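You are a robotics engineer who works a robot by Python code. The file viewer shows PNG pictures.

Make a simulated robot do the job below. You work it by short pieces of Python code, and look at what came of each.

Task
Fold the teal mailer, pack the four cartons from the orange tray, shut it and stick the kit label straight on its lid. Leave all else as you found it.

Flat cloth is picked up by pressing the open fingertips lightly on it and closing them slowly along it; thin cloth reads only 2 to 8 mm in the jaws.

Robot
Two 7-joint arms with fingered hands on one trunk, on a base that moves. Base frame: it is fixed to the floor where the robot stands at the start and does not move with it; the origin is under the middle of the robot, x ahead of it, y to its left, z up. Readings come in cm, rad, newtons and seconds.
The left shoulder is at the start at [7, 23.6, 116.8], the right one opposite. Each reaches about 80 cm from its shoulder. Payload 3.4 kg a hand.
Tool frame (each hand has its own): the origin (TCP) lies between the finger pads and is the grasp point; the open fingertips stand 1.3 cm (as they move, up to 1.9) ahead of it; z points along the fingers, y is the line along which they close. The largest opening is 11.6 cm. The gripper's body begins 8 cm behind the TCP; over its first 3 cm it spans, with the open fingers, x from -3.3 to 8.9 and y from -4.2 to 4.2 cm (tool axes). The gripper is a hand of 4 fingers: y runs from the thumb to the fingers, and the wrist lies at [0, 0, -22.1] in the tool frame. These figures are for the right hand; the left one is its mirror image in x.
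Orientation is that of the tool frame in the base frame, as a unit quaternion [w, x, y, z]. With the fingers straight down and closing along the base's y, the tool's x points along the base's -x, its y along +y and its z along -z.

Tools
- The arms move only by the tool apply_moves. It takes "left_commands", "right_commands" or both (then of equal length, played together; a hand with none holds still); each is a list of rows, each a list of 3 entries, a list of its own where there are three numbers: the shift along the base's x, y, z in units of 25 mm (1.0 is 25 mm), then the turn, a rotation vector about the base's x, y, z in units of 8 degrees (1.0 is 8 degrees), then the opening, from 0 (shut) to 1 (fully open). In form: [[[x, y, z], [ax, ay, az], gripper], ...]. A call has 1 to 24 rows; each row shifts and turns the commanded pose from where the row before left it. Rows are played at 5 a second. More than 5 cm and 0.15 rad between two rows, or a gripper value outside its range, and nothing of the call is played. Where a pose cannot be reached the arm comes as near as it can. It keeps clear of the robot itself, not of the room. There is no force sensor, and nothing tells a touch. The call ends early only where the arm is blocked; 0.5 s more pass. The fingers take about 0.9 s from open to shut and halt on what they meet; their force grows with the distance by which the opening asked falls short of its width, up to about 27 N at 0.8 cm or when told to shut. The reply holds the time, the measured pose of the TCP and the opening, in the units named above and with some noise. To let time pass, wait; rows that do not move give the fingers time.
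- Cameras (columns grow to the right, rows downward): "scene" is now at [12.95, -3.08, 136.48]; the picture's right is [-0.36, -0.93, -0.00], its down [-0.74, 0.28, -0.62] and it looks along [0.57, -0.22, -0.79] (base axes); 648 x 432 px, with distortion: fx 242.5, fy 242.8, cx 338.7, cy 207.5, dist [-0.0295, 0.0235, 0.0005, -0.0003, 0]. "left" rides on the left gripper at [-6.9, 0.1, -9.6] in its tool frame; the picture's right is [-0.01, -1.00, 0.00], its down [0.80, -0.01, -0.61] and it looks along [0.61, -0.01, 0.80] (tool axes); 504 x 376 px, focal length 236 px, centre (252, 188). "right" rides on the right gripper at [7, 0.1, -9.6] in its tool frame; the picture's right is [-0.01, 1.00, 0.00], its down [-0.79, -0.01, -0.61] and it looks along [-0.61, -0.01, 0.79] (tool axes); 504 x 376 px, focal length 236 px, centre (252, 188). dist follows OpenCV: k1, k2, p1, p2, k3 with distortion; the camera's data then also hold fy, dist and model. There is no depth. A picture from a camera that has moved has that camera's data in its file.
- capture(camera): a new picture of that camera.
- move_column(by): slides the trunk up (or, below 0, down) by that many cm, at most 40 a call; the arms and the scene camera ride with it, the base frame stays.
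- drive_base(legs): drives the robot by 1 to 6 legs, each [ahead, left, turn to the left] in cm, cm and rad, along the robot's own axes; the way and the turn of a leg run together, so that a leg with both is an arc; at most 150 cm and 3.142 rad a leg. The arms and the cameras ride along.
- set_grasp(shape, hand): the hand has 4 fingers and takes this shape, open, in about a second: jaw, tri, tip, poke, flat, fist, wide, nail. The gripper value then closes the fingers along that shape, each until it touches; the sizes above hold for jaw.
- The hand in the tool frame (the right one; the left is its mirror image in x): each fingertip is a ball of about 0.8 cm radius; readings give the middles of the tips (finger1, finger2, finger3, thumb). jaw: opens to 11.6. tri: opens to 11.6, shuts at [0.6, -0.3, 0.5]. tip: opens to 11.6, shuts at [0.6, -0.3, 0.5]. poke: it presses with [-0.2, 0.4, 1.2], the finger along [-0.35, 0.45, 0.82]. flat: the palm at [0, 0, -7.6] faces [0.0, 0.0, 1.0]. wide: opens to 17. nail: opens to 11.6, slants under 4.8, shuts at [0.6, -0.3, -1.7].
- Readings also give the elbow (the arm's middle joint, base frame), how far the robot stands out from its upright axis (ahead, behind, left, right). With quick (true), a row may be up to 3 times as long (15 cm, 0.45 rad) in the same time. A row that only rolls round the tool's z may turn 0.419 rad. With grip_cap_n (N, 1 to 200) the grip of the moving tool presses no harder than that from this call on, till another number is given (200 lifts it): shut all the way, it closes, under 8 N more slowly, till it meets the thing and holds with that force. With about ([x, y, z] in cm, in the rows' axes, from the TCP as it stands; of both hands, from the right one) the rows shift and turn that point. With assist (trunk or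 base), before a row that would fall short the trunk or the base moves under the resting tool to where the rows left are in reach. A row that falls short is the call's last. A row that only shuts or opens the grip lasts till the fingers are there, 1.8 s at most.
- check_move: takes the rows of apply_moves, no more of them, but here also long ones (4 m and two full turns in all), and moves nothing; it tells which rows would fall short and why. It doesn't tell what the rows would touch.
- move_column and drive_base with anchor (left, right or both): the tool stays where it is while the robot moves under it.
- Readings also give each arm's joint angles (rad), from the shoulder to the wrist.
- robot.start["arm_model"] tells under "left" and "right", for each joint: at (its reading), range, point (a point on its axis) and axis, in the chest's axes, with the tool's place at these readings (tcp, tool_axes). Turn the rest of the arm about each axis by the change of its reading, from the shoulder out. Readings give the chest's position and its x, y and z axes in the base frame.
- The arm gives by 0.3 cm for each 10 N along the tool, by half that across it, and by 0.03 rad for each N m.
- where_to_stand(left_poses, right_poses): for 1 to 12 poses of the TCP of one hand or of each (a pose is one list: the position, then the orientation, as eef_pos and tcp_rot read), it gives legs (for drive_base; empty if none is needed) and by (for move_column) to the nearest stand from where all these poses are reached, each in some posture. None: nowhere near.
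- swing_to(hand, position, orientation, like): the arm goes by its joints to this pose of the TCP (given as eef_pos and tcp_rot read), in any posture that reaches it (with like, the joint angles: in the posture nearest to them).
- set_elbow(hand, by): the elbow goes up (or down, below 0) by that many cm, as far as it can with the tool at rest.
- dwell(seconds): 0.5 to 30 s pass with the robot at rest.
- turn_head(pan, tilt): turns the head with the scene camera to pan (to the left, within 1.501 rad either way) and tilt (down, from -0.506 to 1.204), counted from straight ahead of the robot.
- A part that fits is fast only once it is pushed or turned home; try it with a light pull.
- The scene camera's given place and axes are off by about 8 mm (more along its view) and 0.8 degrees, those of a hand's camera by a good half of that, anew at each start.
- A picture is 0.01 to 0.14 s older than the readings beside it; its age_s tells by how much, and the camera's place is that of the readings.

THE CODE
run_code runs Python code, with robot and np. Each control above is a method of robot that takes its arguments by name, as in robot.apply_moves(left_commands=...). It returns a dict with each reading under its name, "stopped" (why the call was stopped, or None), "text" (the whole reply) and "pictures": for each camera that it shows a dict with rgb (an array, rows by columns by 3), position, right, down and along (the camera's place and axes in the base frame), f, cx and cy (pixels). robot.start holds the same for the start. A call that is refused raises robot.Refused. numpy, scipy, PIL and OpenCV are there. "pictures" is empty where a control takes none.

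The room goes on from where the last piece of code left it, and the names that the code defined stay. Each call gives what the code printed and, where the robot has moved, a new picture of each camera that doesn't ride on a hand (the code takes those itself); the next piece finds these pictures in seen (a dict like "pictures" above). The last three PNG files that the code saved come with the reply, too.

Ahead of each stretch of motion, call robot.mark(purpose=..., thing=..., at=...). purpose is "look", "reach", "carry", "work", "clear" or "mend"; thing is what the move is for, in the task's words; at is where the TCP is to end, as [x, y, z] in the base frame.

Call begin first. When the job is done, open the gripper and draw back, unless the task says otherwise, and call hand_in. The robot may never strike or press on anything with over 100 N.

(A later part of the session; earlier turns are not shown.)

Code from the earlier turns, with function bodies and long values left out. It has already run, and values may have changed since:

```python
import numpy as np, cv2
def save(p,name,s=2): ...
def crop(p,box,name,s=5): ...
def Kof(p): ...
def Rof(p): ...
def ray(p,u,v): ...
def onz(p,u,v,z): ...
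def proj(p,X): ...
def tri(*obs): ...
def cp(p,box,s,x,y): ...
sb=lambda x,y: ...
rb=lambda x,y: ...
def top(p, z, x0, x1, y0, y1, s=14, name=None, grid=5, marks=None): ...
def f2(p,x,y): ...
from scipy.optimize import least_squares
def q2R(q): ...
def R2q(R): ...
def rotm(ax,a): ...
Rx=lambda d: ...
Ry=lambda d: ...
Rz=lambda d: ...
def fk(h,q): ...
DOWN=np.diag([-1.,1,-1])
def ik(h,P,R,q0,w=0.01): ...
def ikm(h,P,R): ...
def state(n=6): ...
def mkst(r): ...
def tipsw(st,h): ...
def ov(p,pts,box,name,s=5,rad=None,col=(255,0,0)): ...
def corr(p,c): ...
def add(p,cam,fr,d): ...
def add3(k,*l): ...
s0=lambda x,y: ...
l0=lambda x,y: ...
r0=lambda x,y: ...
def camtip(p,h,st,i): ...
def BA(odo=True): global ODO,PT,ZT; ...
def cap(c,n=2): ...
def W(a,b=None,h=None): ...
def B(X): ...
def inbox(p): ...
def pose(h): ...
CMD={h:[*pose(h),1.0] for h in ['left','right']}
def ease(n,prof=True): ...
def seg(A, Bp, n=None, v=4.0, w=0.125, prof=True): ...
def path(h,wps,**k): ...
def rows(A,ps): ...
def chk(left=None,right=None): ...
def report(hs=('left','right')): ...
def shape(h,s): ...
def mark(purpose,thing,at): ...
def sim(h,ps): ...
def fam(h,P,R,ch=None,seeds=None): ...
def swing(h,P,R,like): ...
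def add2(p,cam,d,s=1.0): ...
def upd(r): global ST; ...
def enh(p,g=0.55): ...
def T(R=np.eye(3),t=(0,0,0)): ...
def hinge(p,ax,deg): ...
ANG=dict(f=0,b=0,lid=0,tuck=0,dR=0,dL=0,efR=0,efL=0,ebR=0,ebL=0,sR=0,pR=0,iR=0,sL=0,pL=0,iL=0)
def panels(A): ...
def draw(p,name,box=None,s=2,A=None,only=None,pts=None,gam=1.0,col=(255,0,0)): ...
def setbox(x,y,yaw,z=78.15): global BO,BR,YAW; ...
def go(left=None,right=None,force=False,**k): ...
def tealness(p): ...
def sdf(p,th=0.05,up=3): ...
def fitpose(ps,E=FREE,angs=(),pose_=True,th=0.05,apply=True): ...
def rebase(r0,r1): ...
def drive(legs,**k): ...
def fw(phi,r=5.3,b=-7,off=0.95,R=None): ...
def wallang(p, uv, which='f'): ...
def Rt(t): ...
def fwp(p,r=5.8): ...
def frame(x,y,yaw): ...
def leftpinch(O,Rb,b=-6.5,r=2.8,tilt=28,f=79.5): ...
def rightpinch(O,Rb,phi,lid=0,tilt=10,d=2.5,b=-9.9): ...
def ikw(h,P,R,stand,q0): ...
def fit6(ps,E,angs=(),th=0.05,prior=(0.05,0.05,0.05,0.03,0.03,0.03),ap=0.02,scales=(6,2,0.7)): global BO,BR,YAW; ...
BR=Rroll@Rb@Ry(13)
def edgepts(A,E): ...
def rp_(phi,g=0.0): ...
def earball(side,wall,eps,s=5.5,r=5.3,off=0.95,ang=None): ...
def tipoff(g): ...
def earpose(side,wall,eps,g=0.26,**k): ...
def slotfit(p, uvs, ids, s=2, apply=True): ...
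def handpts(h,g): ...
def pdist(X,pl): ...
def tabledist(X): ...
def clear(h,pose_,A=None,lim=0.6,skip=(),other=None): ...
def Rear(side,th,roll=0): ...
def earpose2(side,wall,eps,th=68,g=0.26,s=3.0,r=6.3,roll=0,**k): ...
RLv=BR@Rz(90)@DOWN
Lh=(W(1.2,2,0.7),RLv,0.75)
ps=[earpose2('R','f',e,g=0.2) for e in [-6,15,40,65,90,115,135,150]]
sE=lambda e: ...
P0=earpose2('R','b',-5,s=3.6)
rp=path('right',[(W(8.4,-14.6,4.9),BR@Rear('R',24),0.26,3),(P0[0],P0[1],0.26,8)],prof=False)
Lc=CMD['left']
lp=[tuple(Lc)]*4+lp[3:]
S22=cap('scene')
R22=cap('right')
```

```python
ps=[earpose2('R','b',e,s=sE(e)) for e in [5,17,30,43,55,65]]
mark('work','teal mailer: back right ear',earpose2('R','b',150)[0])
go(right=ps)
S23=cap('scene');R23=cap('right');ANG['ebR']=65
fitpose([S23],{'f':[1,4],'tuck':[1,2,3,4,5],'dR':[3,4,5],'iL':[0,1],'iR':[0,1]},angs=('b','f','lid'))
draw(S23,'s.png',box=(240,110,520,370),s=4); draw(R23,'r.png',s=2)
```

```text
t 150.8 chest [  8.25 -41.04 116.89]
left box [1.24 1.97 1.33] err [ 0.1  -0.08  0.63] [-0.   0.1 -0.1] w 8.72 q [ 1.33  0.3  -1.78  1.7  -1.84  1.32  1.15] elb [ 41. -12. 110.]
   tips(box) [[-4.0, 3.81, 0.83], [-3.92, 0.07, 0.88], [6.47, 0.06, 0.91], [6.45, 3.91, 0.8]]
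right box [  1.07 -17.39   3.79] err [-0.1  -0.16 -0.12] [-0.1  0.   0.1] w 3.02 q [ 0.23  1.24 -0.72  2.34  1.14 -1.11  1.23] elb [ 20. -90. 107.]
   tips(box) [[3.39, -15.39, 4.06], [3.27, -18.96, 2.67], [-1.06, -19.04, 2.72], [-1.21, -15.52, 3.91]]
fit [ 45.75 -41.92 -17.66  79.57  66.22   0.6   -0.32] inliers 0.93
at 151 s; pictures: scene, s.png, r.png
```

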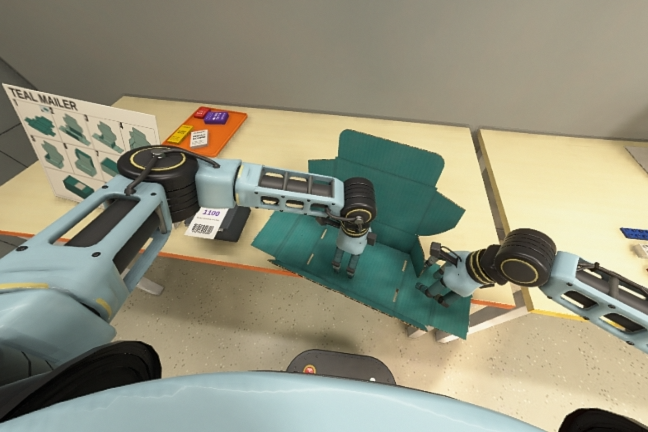

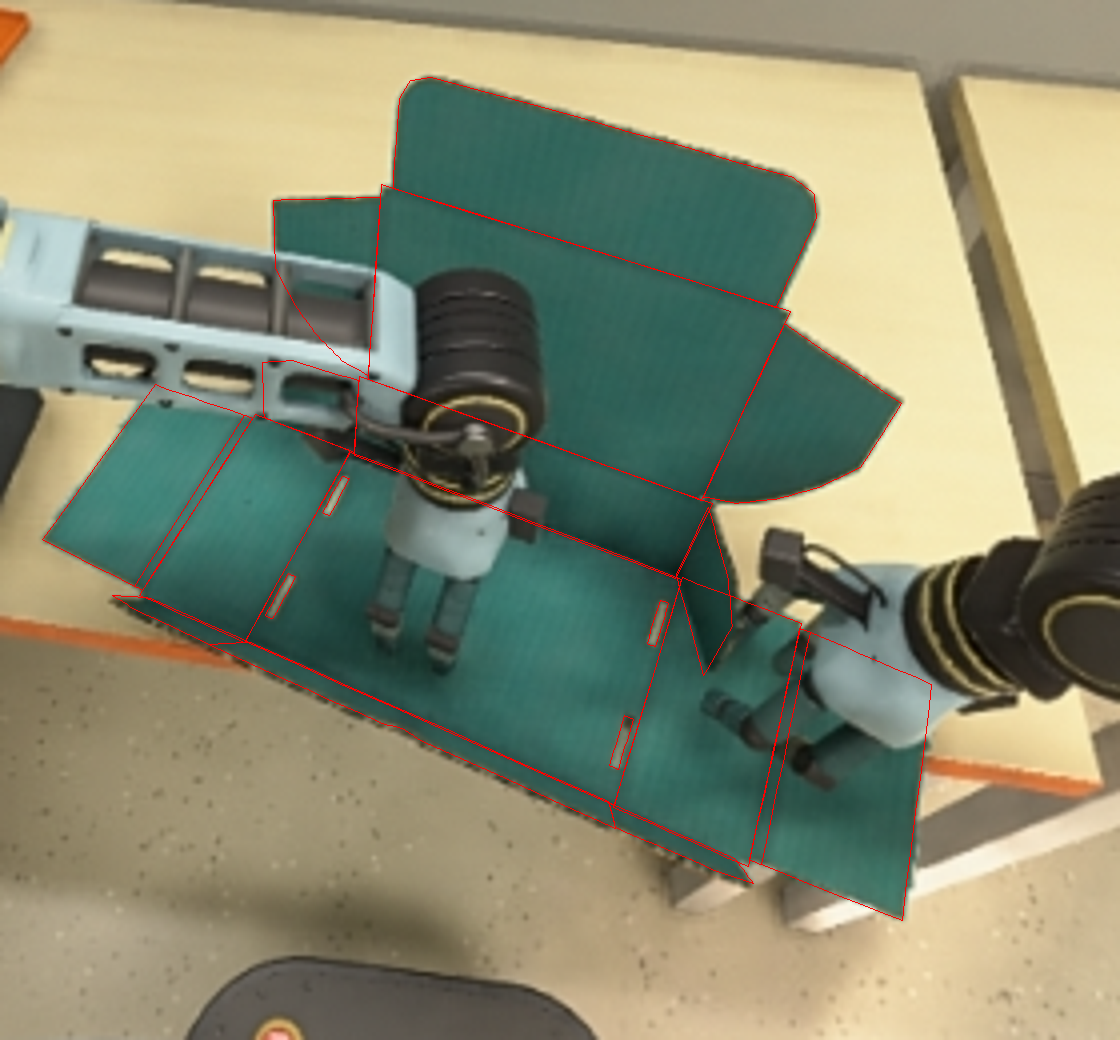

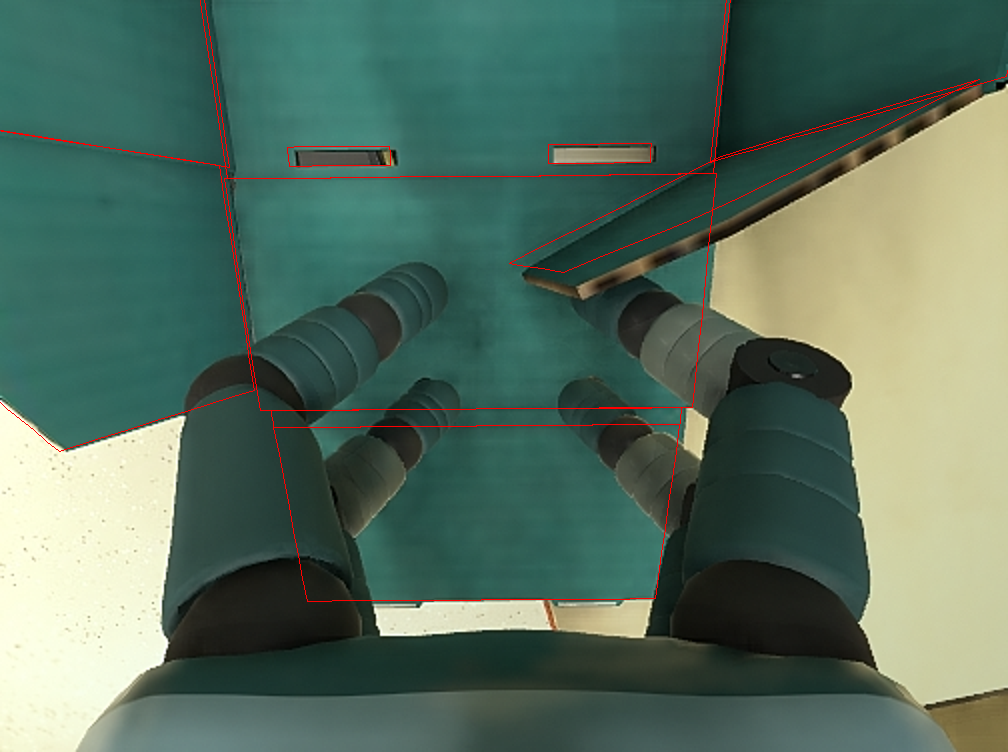

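```python
ps=[earpose2('R','b',e,s=3.0,r=np.interp(e,[65,110],[6.3,6.0]),ang=np.interp(e,[65,120],[75,72])) for e in [76,90,104,118,131,142,150,154]]
go(right=ps)
S24=cap('scene');R24=cap('right');ANG['ebR']=150
fitpose([S24],{'f':[1,4],'tuck':[1,2,3,4,5],'dR':[3,4,5],'iL':[0,1],'iR':[0,1]},angs=('b','f','lid'))
draw(S24,'s.png',box=(240,110,520,370),s=4); draw(R24,'r.png',s=2)
```

```text
t 152.8 chest [  8.26 -41.   116.9 ]
left box [1.34 1.99 1.63] err [ 0.13 -0.06  0.93] [ 0.2 -0.   0.1] w 8.6 q [ 1.33  0.3  -1.78  1.7  -1.84  1.32  1.15] elb [ 41. -12. 110.]
   tips(box) [[-3.82, 3.74, 1.15], [-3.87, 0.04, 1.21], [6.52, 0.16, 1.24], [6.5, 3.8, 1.15]]
right box [ 2.78 -8.8   3.55] err [-0.24 -0.02  0.06] [-0.   0.1  0.2] w 3.03 q [ 0.44  0.85 -0.87  2.17  0.98 -1.34  1.31] elb [ 25. -83. 100.]
   tips(box) [[5.11, -6.85, 3.85], [4.98, -10.37, 2.42], [0.65, -10.45, 2.48], [0.49, -6.93, 3.67]]
fit [ 45.83 -41.94 -17.57  68.61  66.07   0.94   0.07] inliers 0.94
at 153 s; pictures: scene, s.png, r.png
```

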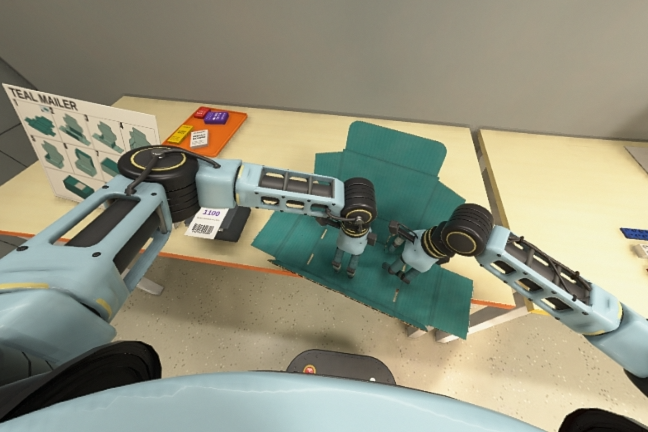

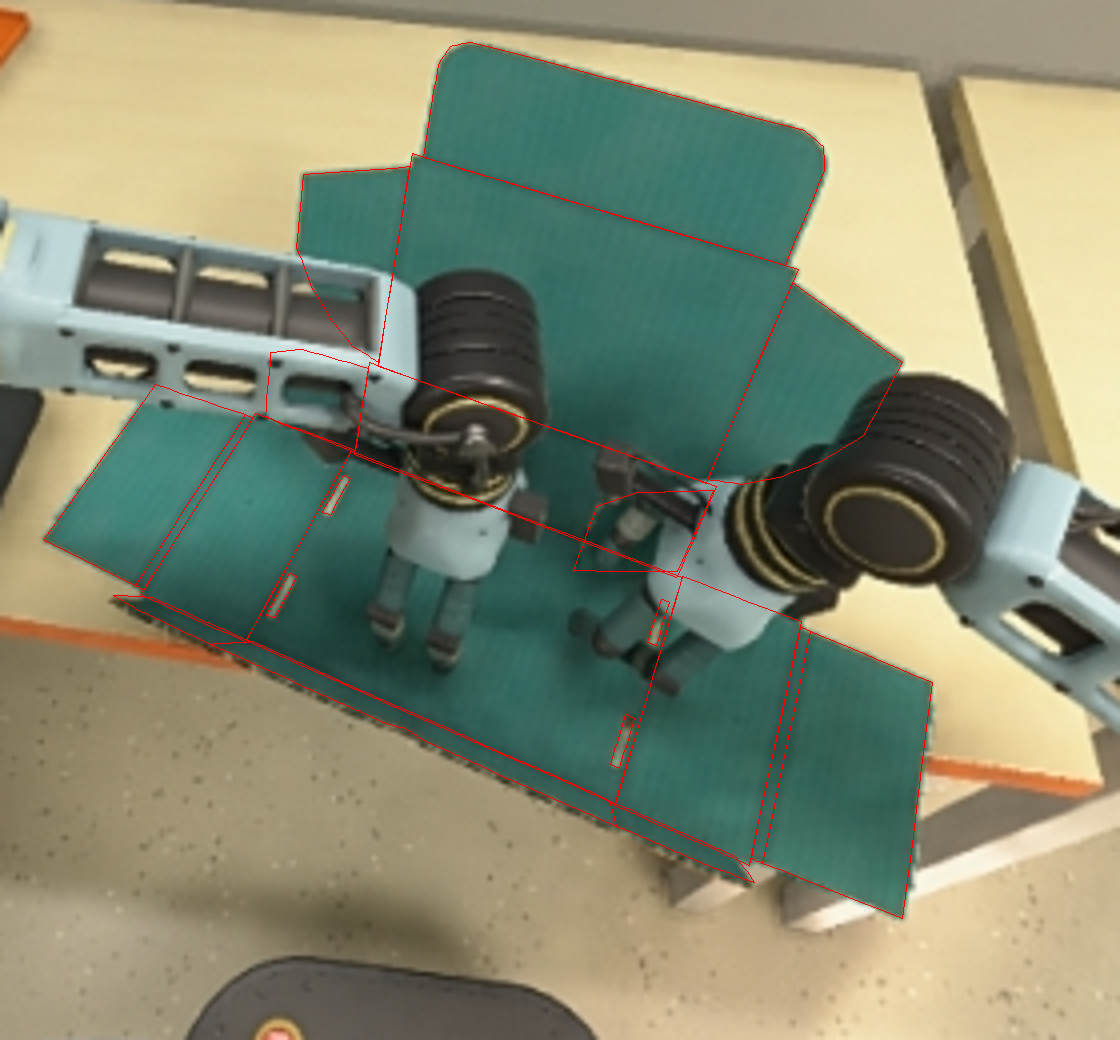

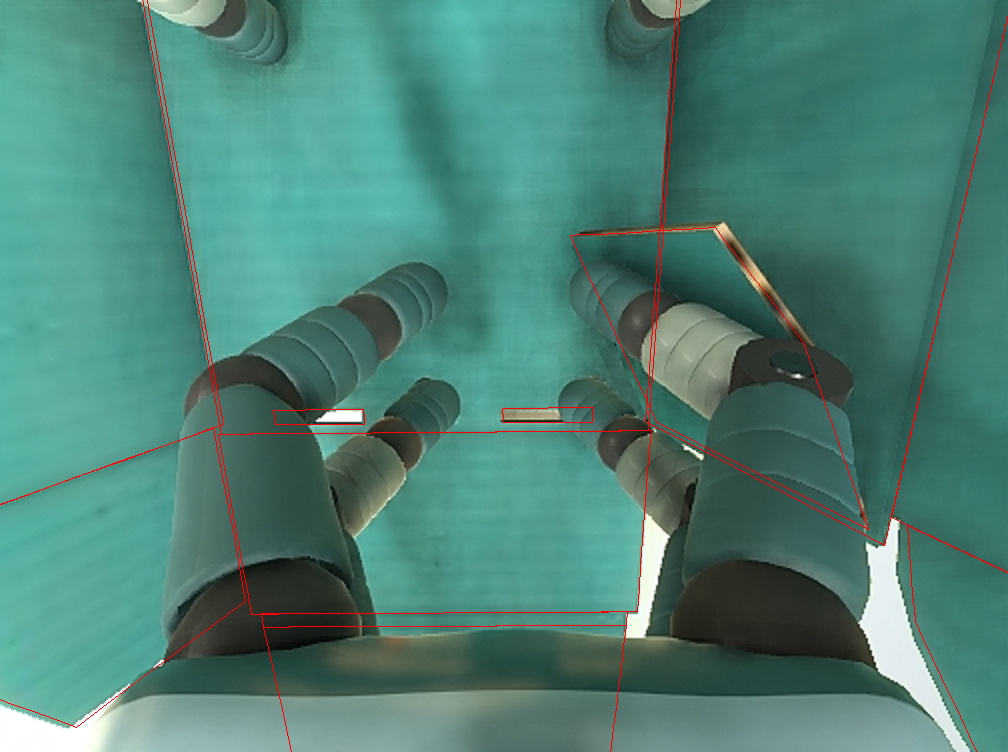

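```python
upd(robot.dwell(seconds=3.5))
ps=[earpose2('R','b',e,s=3.0,r=6.1,ang=73) for e in [140,120,98]]
ps+=seg(ps[-1],(W(-1.5,-19.3,4.0),BR@Rear('R',62),0.2),3,prof=False)
mark('reach','teal mailer: front right ear',ps[-1][0])
go(right=ps)
S25=cap('scene');R25=cap('right');ANG['ebR']=82
fitpose([S25],{'f':[1,4],'tuck':[1,2,3,4,5],'dR':[3,4,5],'iL':[0,1],'iR':[0,1]},angs=('b','f','lid'))
draw(S25,'s.png',box=(240,110,520,370),s=4); draw(R25,'r.png',s=2)
```

```text
t 158.1 chest [  8.21 -40.96 116.86]
left box [1.1  1.96 1.41] err [-0.05 -0.03  0.71] [-0.4  0.2 -0.1] w 8.6 q [ 1.33  0.31 -1.78  1.7  -1.84  1.32  1.14] elb [ 41. -12. 110.]
   tips(box) [[-3.91, 3.82, 0.97], [-3.96, 0.04, 0.96], [6.22, 0.13, 0.92], [6.29, 3.85, 1.02]]
right box [ -1.65 -19.3    3.97] err [-0.14  0.04 -0.03] [-0.3  0.1 -0.1] w 2.33 q [ 0.09  1.5  -0.72  2.43  1.21 -0.77  1.19] elb [ 17. -92. 113.]
   tips(box) [[0.25, -17.45, 4.54], [0.22, -20.82, 2.68], [-3.57, -20.83, 2.76], [-3.67, -17.51, 4.37]]
fit [ 45.79 -41.95 -17.51  68.89  66.04  -1.38  -0.16] inliers 0.91
at 158 s; pictures: scene, s.png, r.png
```

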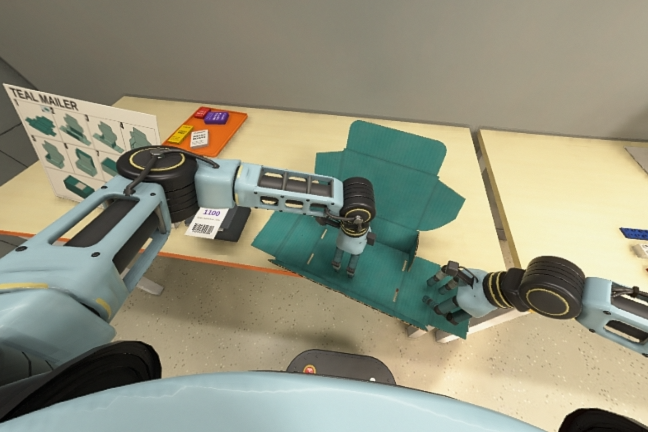

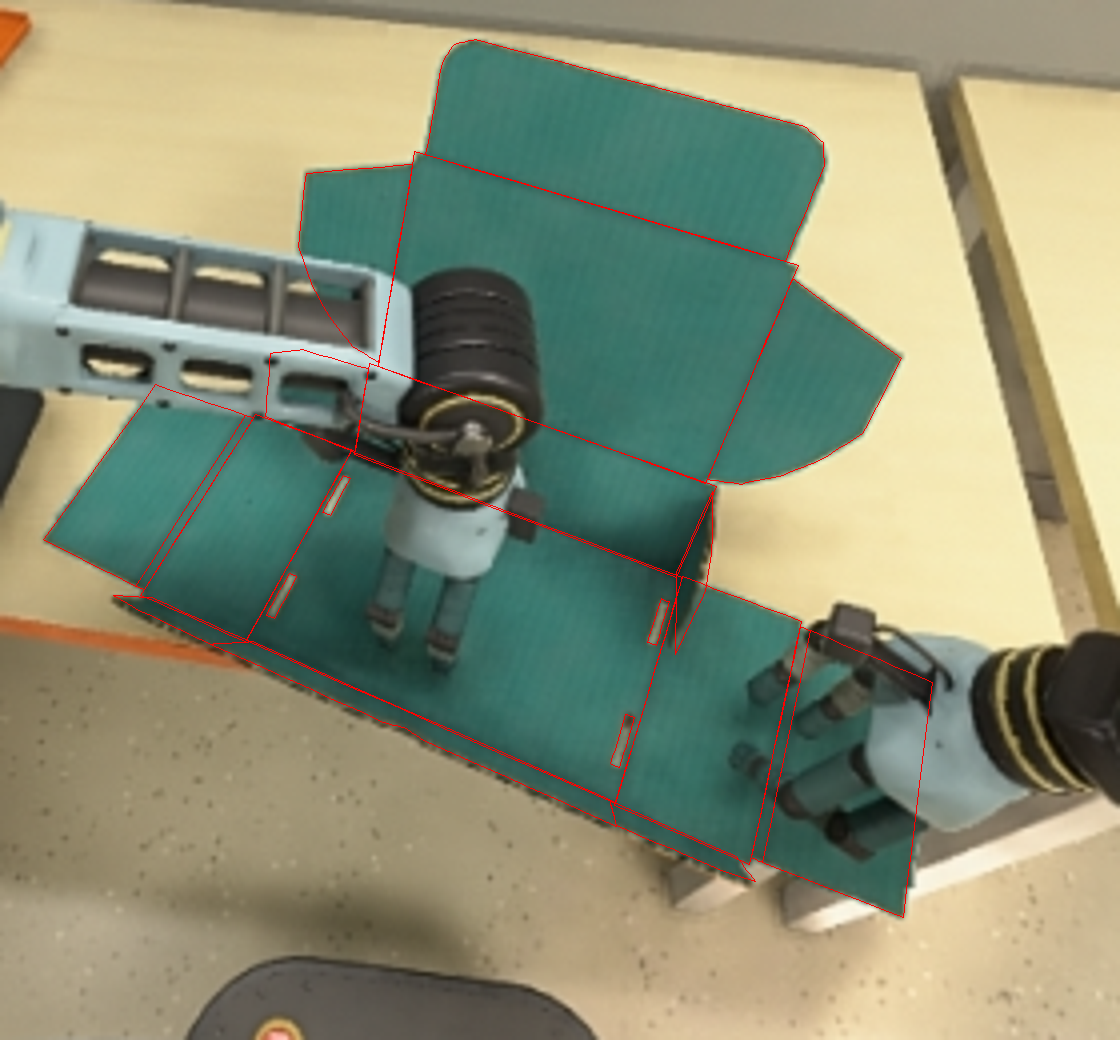

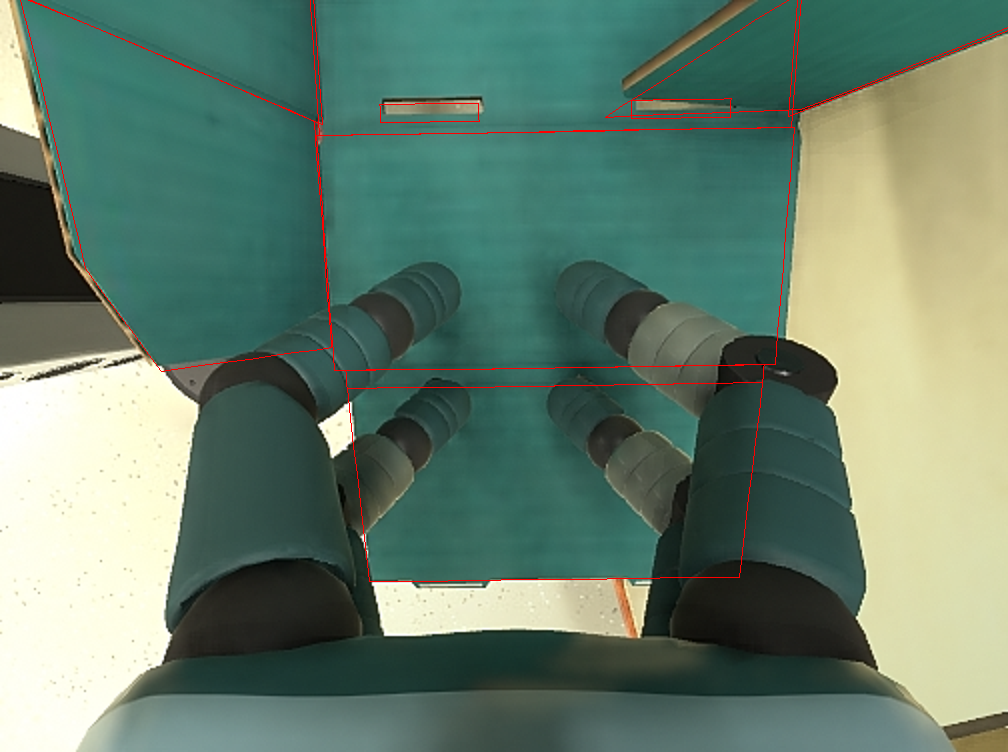

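```python
ANG['ebR']=86
def earpose3(side,wall,eps,th,roll,yaw,g,s,r,**k):
    w=1 if wall=='b' else -1;X=earball(side,wall,eps,s=s,r=r,**k);sg=1 if side=='R' else -1
    R=Rz(yaw*sg)@Rear(side,th,roll);ball=np.array([1.9*sg,w*tipoff(g),0.45])
    return W(X-R@ball),BR@R,g
Lh=tuple(CMD['left'])
def fR(e):
    I=lambda xs,ys:float(np.interp(e,xs,ys))
    return earpose3('R','f',e,th=I([0,65,110],[52,62,78]),roll=I([0,60,100,150],[0,-3,-8,-2]),yaw=I([0,60,150],[10,5,5]),g=I([0,50,90],[0.2,0.15,0.02]),s=I([0,50,90],[4.5,3.3,3.0]),r=I([0,65,110],[6.3,6.2,5.9]),ang=I([0,50,120],[66,68,65]))
es=[-6,8,22,36,50,64,78,92,106,120,134,146,154]
ps=[fR(e) for e in es]
for e,p,s_ in zip(es,ps,sim('right',ps)):
    A=dict(ANG,efR=max(e,0));print(e,B(p[0]).round(1),s_[0].round(2),round(s_[1],2),clear('right',p,A,other=Lh))
```

```text
-6 [ -8.8 -19.3   2.5] [-0.04  1.63 -0.87  2.46  1.37 -0.41  0.78] 0.0 [(0.03, 'tipo+', 'pR'), (0.07, 'tipo+', 'sR'), (0.1, 'tipo+', 'iR')]
8 [ -7.3 -19.6   3. ] [-0.02  1.64 -0.84  2.45  1.4  -0.45  0.79] 0.0 [(0.11, 'tipc-', 'efR'), (0.23, 'finc-', 'efR'), (0.58, 'tipo+', 'iR'), (0.58, 'tipo+', 'pR')]
22 [ -5.8 -19.5   3.4] [ 0.01  1.62 -0.81  2.45  1.34 -0.51  0.89] 0.0 [(0.08, 'tipc-', 'efR'), (0.35, 'finc-', 'efR')]
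36 [ -4.4 -19.    3.7] [ 0.04  1.57 -0.78  2.45  1.27 -0.61  0.99] 0.0 [(0.06, 'tipc-', 'efR'), (0.44, 'finc-', 'efR')]
50 [ -3.2 -18.2   4. ] [ 0.08  1.49 -0.75  2.44  1.19 -0.72  1.08] 0.0 [(0.05, 'tipc-', 'efR'), (0.5, 'finc-', 'efR')]
64 [ -2.6 -17.1   4.4] [ 0.12  1.41 -0.74  2.45  1.1  -0.85  1.17] 0.0 [(0.09, 'tipc-', 'efR'), (0.31, 'tipc+', 'efR'), (0.56, 'finc-', 'efR')]
78 [ -2.3 -15.8   4.7] [ 0.19  1.26 -0.77  2.47  0.97 -1.07  1.27] 0.0 [(0.05, 'tipc+', 'efR'), (0.11, 'tipc-', 'efR'), (0.51, 'finc-', 'efR')]
92 [ -2.3 -14.3   5. ] [ 0.28  1.11 -0.83  2.48  0.85 -1.29  1.35] 0.0 [(0.11, 'tipc-', 'efR'), (0.12, 'tipc+', 'efR'), (0.38, 'finc-', 'efR')]
106 [ -2.4 -12.9   5.2] [ 0.37  0.95 -0.91  2.45  0.78 -1.5   1.41] 0.0 [(0.1, 'tipc-', 'efR'), (0.19, 'finc-', 'efR'), (0.46, 'tipc+', 'efR')]
120 [ -2.8 -11.5   5.1] [ 0.41  0.85 -0.94  2.41  0.78 -1.58  1.43] 0.0 [(-0.02, 'finc-', 'efR'), (0.07, 'tipc-', 'efR')]
134 [ -3.4 -10.2   4.7] [ 0.43  0.79 -0.96  2.37  0.79 -1.61  1.44] 0.0 [(-0.36, 'finc-', 'efR'), (0.06, 'tipc-', 'efR')]
146 [-4.2 -9.3  4.4] [ 0.44  0.75 -0.98  2.35  0.79 -1.63  1.45] 0.0 [(-0.59, 'finc-', 'efR'), (0.05, 'tipc-', 'efR'), (1.4, 'cam', 'other')]
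154 [-4.8 -8.7  4.1] [ 0.43  0.73 -1.    2.34  0.77 -1.63  1.47] 0.0 [(-0.73, 'finc-', 'efR'), (0.04, 'tipc-', 'efR'), (0.55, 'fino-', 'f'), (0.58, 'fino-', 'efR'), (1.14, 'cam', 'other')]
at 158 s; pictures: none, as the robot has not moved
```

```python
def fR(e):
    I=lambda xs,ys:float(np.interp(e,xs,ys))
    return earpose3('R','f',e,th=I([0,80],[52,66]),roll=I([0,60,100,150],[0,-3,-4,3]),yaw=I([0,60,150],[10,5,5]),g=I([0,50,90,150],[0.2,0.15,0.06,0.12]),s=I([0,50,90],[4.8,3.4,3.0]),r=I([0,65,110],[6.3,6.2,5.9]),ang=I([0,50,120],[66,68,65]))
ps=[fR(e) for e in es]
for e,p,s_ in zip(es,ps,sim('right',ps)):
    A=dict(ANG,efR=max(e,0));print(e,B(p[0]).round(1),s_[0].round(2),round(s_[1],2),clear('right',p,A,other=Lh))
p0=ps[0];b0=B(p0[0])
ap=path('right',[(W(-4.2,-21.3,3.8),BR@Rz(5)@Rear('R',56),0.2,2),(W(-7.2,-22.0,3.3),p0[1],0.2,2),(W(b0[0]-0.2,-21.4,3.0),p0[1],0.2,1),(p0[0],p0[1],0.2,1)],prof=False)
for p,s_ in zip(ap,sim('right',ap)): print(B(p[0]).round(1),s_[0].round(2),round(s_[1],2),clear('right',p,ANG,lim=0.9))
chk(None,ap+ps[1:])
```

```text
-6 [ -8.9 -19.3   2.8] [-0.04  1.64 -0.87  2.47  1.37 -0.41  0.79] 0.0 [(0.3, 'tipo+', 'pR'), (0.34, 'tipo+', 'sR'), (0.36, 'tipo+', 'iR')]
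8 [ -7.4 -19.6   3.3] [-0.01  1.65 -0.84  2.46  1.39 -0.45  0.81] 0.0 [(0.11, 'tipc-', 'efR'), (0.23, 'finc-', 'efR')]
22 [ -5.9 -19.5   3.6] [ 0.02  1.63 -0.81  2.46  1.32 -0.52  0.91] 0.0 [(0.07, 'tipc-', 'efR'), (0.34, 'finc-', 'efR')]
36 [ -4.5 -19.    3.9] [ 0.05  1.57 -0.77  2.46  1.25 -0.63  1.01] 0.0 [(0.05, 'tipc-', 'efR'), (0.43, 'finc-', 'efR')]
50 [ -3.2 -18.2   4.1] [ 0.09  1.48 -0.75  2.45  1.17 -0.75  1.1 ] 0.0 [(0.05, 'tipc-', 'efR'), (0.48, 'finc-', 'efR')]
64 [ -2.5 -17.1   4.5] [ 0.14  1.39 -0.75  2.46  1.1  -0.9   1.19] 0.0 [(0.09, 'tipc-', 'efR'), (0.45, 'tipc+', 'efR'), (0.53, 'finc-', 'efR')]
78 [ -2.1 -15.7   4.7] [ 0.2   1.27 -0.76  2.45  1.04 -1.05  1.24] 0.0 [(0.11, 'tipc-', 'efR'), (0.27, 'tipc+', 'efR'), (0.51, 'finc-', 'efR')]
92 [ -2.  -14.3   4.8] [ 0.24  1.18 -0.79  2.44  0.99 -1.13  1.26] 0.0 [(0.11, 'tipc-', 'efR'), (0.34, 'tipc+', 'efR'), (0.45, 'finc-', 'efR')]
106 [ -2.1 -12.8   4.8] [ 0.27  1.1  -0.81  2.41  0.97 -1.19  1.28] 0.0 [(0.1, 'tipc-', 'efR'), (0.36, 'finc-', 'efR'), (0.43, 'finc+', 'ebR')]
120 [ -2.4 -11.4   4.6] [ 0.31  1.03 -0.83  2.38  0.98 -1.24  1.29] 0.0 [(0.07, 'tipc-', 'efR'), (0.26, 'finc-', 'efR')]
134 [ -3.  -10.1   4.3] [ 0.33  0.96 -0.86  2.35  0.98 -1.28  1.31] 0.0 [(-0.03, 'fino+', 'ebR'), (0.06, 'tipc-', 'efR'), (0.17, 'finc-', 'efR')]
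146 [-3.6 -9.2  3.9] [ 0.34  0.91 -0.88  2.32  0.98 -1.31  1.32] 0.0 [(-0.09, 'fino+', 'ebR'), (0.05, 'tipc-', 'efR'), (0.1, 'finc-', 'efR')]
154 [-4.2 -8.6  3.6] [ 0.34  0.89 -0.9   2.32  0.96 -1.31  1.34] 0.0 [(0.04, 'finc-', 'efR'), (0.04, 'tipc-', 'efR'), (0.38, 'fino+', 'ebR')]
[ -2.8 -20.3   3.9] [ 0.06  1.61 -0.76  2.42  1.33 -0.61  1.02] 0.0 []
[ -4.2 -21.3   3.8] [ 0.04  1.7  -0.82  2.42  1.49 -0.47  0.81] 0.0 []
[ -5.7 -21.6   3.5] [ 0.02  1.73 -0.86  2.43  1.6  -0.41  0.64] 0.0 []
[ -7.2 -22.    3.3] [ 0.03  1.75 -0.92  2.42  1.74 -0.37  0.44] 0.0 [(0.6, 'tipc-', 'efR'), (0.84, 'tipo+', 'iR')]
[ -9.1 -21.4   3. ] [-0.01  1.74 -0.95  2.47  1.56 -0.33  0.59] 0.0 [(0.54, 'tipo+', 'iR'), (0.79, 'tipc+', 'efR')]
[ -8.9 -19.3   2.8] [ 0.01  1.64 -0.92  2.47  1.37 -0.41  0.78] 0.0 [(0.3, 'tipo+', 'pR'), (0.34, 'tipo+', 'sR'), (0.36, 'tipo+', 'iR'), (0.79, 'tipc-', 'efR'), (0.8, 'tipo+', 'efR'), (0.81, 'finc-', 'efR'), (0.86, 'tipc+', 'efR')]
check: every row is in reach
right fingertips at the last pose, as now bent (base frame): [[41.4, -47.5, 82.0], [40.6, -50.9, 80.5], [36.9, -50.1, 80.7], [37.6, -46.7, 82.1]]
at 158 s; pictures: scene
```

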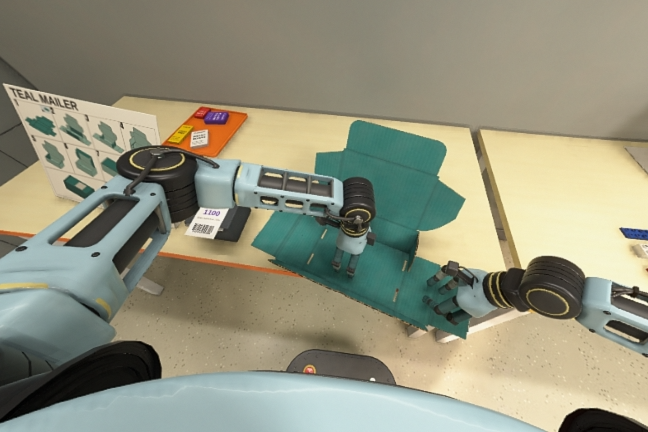

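```python
mark('reach','teal mailer: front right ear',p0[0])
go(right=ap)
R26=cap('right');draw(R26,'r.png',s=2)
```

```text
t 159.9 chest [  8.23 -41.   116.86]
left box [1.3  2.   1.38] err [ 0.12 -0.06  0.68] [ 0.5 -0.1 -0. ] w 8.61 q [ 1.33  0.3  -1.79  1.69 -1.84  1.33  1.15] elb [ 41. -12. 110.]
   tips(box) [[-3.82, 3.87, 0.91], [-3.92, 0.08, 0.99], [6.49, 0.13, 1.0], [6.39, 3.91, 0.87]]
right box [ -9.05 -19.56   2.78] err [-0.24 -0.18  0.01] [-0.2  0.1 -0.2] w 2.33 q [-0.05  1.66 -0.87  2.48  1.34 -0.4   0.82] elb [ 17. -92. 117.]
   tips(box) [[-7.39, -17.54, 3.65], [-6.97, -20.46, 1.19], [-10.72, -21.17, 1.32], [-11.33, -18.24, 3.49]]
at 160 s; pictures: scene, r.png
```

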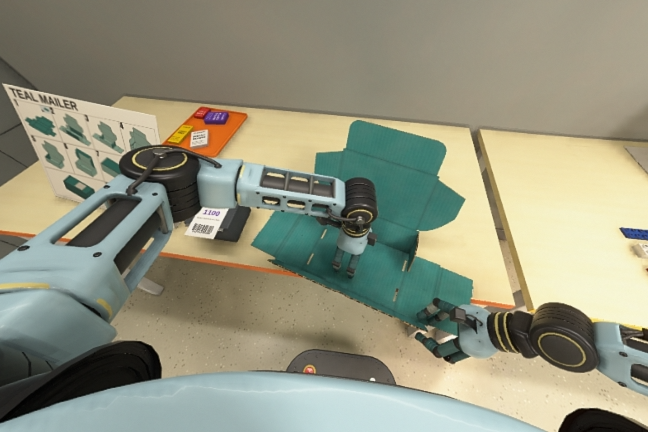

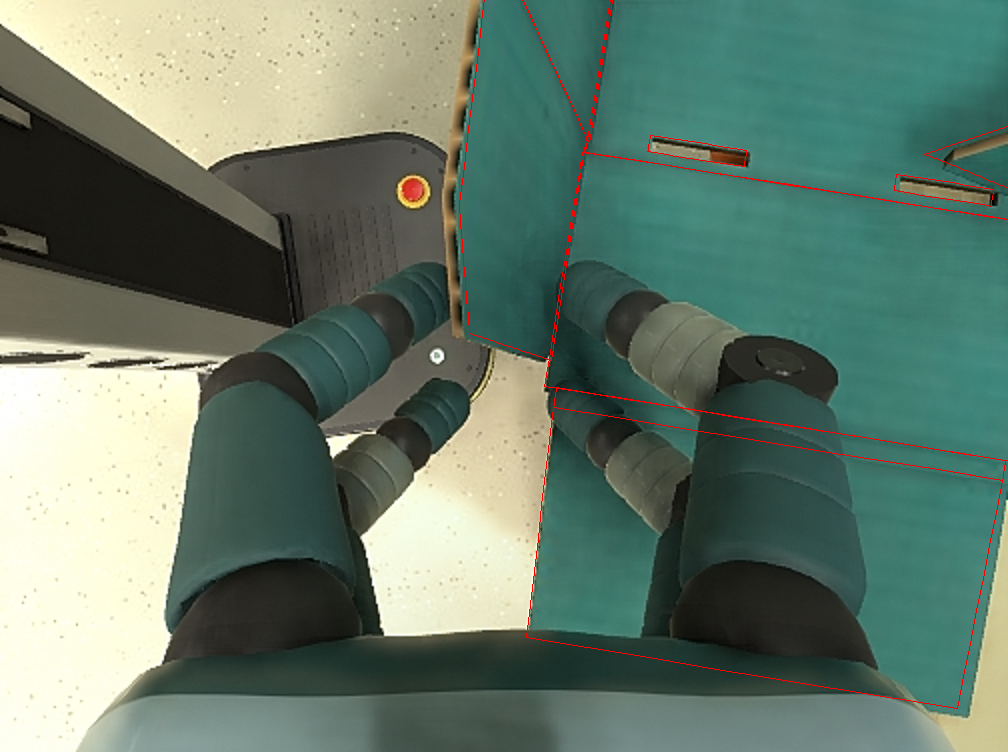

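```python
ps=[fR(e) for e in es[1:]]
mark('work','teal mailer: front right ear',ps[-1][0])
go(right=ps)
S27=cap('scene');R27=cap('right');ANG['efR']=150
fitpose([S27],{'f':[4],'tuck':[1,2,3,4,5],'dR':[3,4,5],'iL':[0,1],'iR':[0,1]},angs=('b','f','lid'))
draw(S27,'s.png',box=(240,110,520,370),s=4); draw(R27,'r.png',s=2)
```

```text
t 162.8 chest [  8.07 -41.04 116.85]
left box [1.23 2.14 1.42] err [0.09 0.09 0.72] [-0.2 -0.3 -0.3] w 8.71 q [ 1.33  0.31 -1.79  1.7  -1.85  1.32  1.15] elb [ 41. -12. 110.]
   tips(box) [[-4.1, 3.98, 0.98], [-4.05, 0.18, 1.02], [6.28, 0.26, 0.93], [6.33, 4.02, 0.93]]
right box [-3.98 -8.66  3.62] err [ 0.22 -0.08  0.03] [-0.2 -0.5 -0.1] w 1.15 q [ 0.31  0.88 -0.86  2.33  0.95 -1.34  1.32] elb [ 23. -84.  99.]
   tips(box) [[-2.28, -6.51, 3.78], [-2.98, -10.15, 2.54], [-4.75, -10.41, 2.69], [-4.87, -7.32, 4.09]]
fit [ 4.7760e+01 -3.8920e+01 -3.5070e+01  6.7260e+01  6.1673e+02 -7.6000e-01
 -2.7000e-01] inliers 0.88
at 163 s; pictures: scene, s.png, r.png
```

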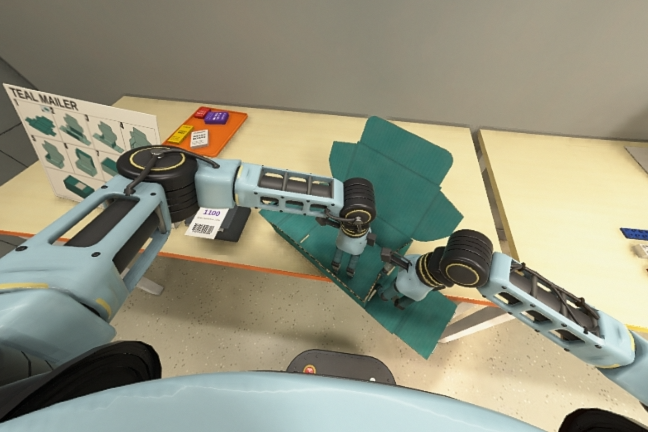

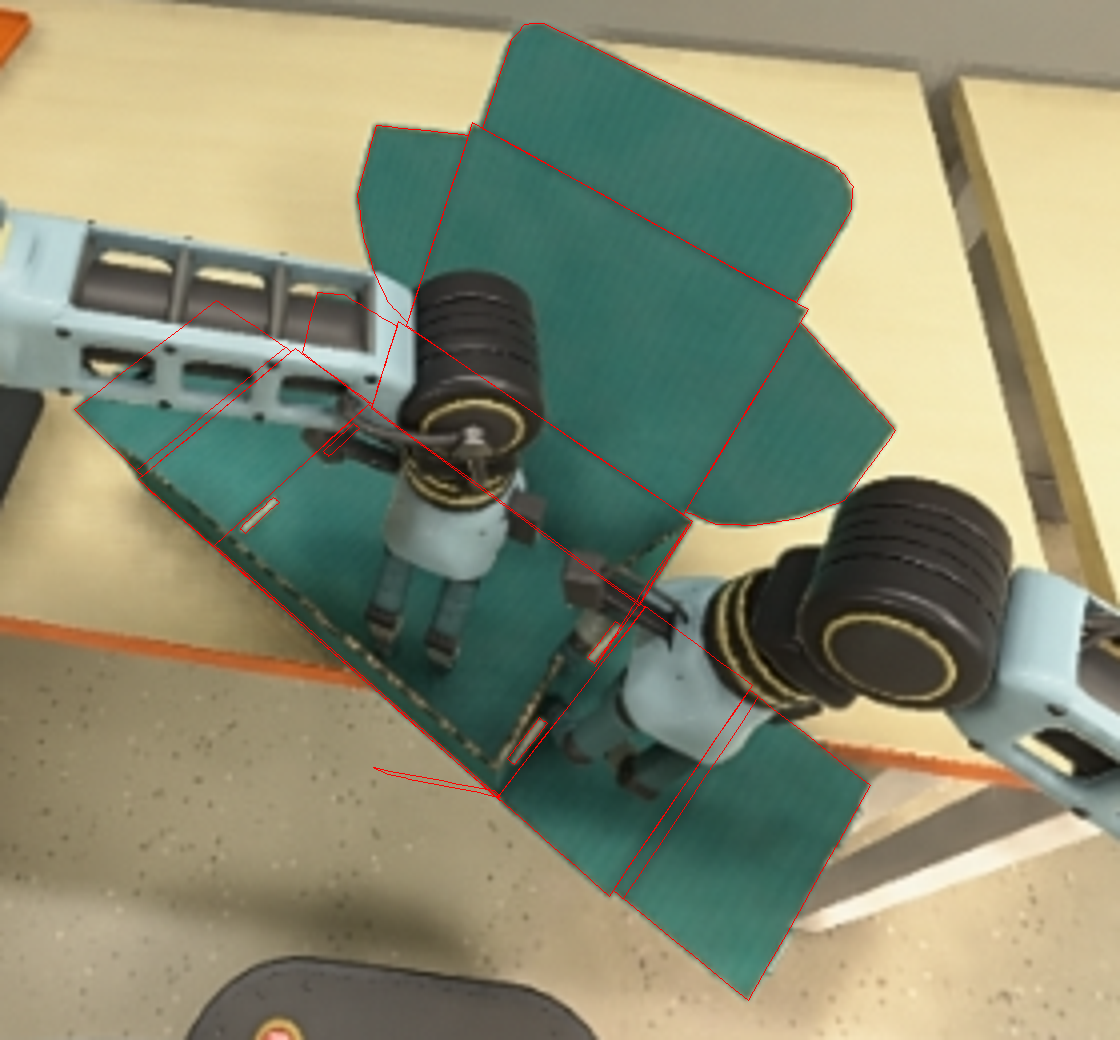

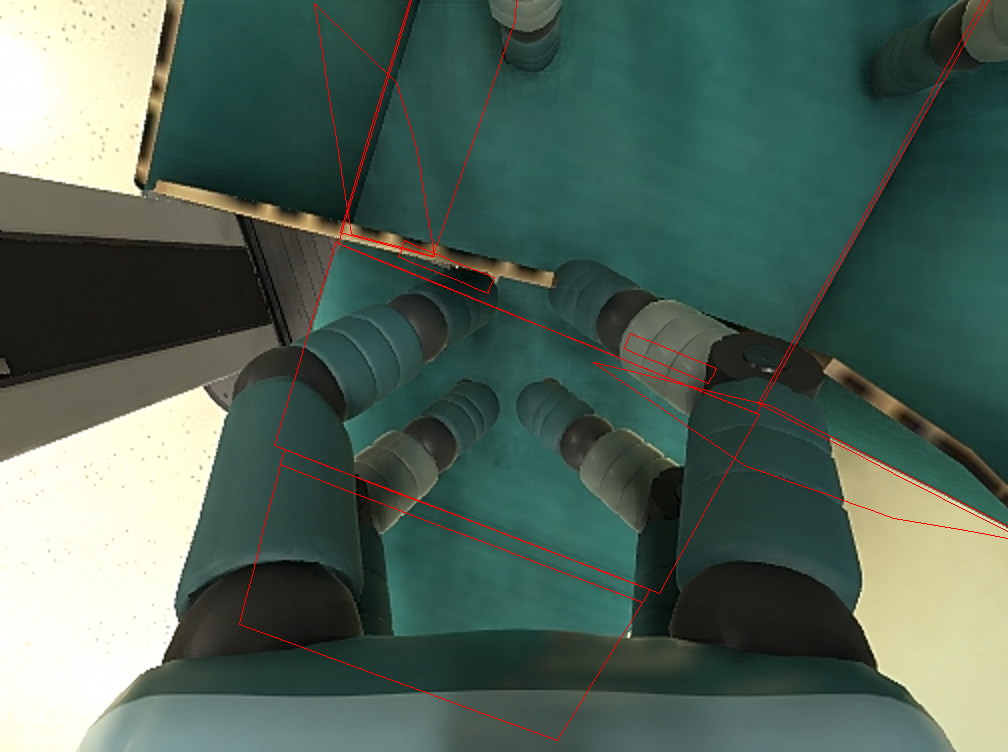

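```python
ANG.update(f=88,efR=85,ebR=86)
L27=cap('left')
def fitang(obs,keys,show=True):
    # obs: (picture, u, v (2x px), panel, vertex)
    def f(x):
        A=dict(ANG);A.update(zip(keys,x));pn=panels(A)
        return np.concatenate([proj(p,W(pn[n][i]))[0]-(np.array([u,v])/2-.5) for p,u,v,n,i in obs])
    r=least_squares(f,[ANG[k] for k in keys]);ANG.update({k:float(v) for k,v in zip(keys,r.x)})
    if show:print(dict(zip(keys,r.x.round(1))),r.fun.round(1))
fitang([(R27,142,184,'f',1),(R27,553,280,'efR',2)],['f','efR'])
draw(S27,'s.png',box=(240,110,520,370),s=4); draw(R27,'r.png',s=2); draw(L27,'l.png',s=2)
report()
```

```text
{'f': np.float64(84.3), 'efR': np.float64(99.1)} [ 0.3  3.6 -2.2 -0.5]
left box [ 0.65 -1.2   1.42] err [0.09 0.09 0.72] [-0.2 -0.3 -0.3] w 8.71 q [ 1.33  0.31 -1.79  1.7  -1.85  1.32  1.15] elb [ 41. -12. 110.]
   tips(box) [[-4.99, -1.06, 0.98], [-3.8, -4.67, 1.02], [6.03, -1.48, 0.93], [4.95, 2.13, 0.93]]
right box [ -1.06 -13.07   3.62] err [ 0.22 -0.08  0.03] [-0.2 -0.5 -0.1] w 1.15 q [ 0.31  0.88 -0.86  2.33  0.95 -1.34  1.32] elb [ 23. -84.  99.]
   tips(box) [[-0.08, -10.51, 3.78], [0.34, -14.19, 2.54], [-1.27, -14.97, 2.69], [-2.31, -12.06, 4.09]]
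at 163 s; pictures: s.png, r.png, l.png
```

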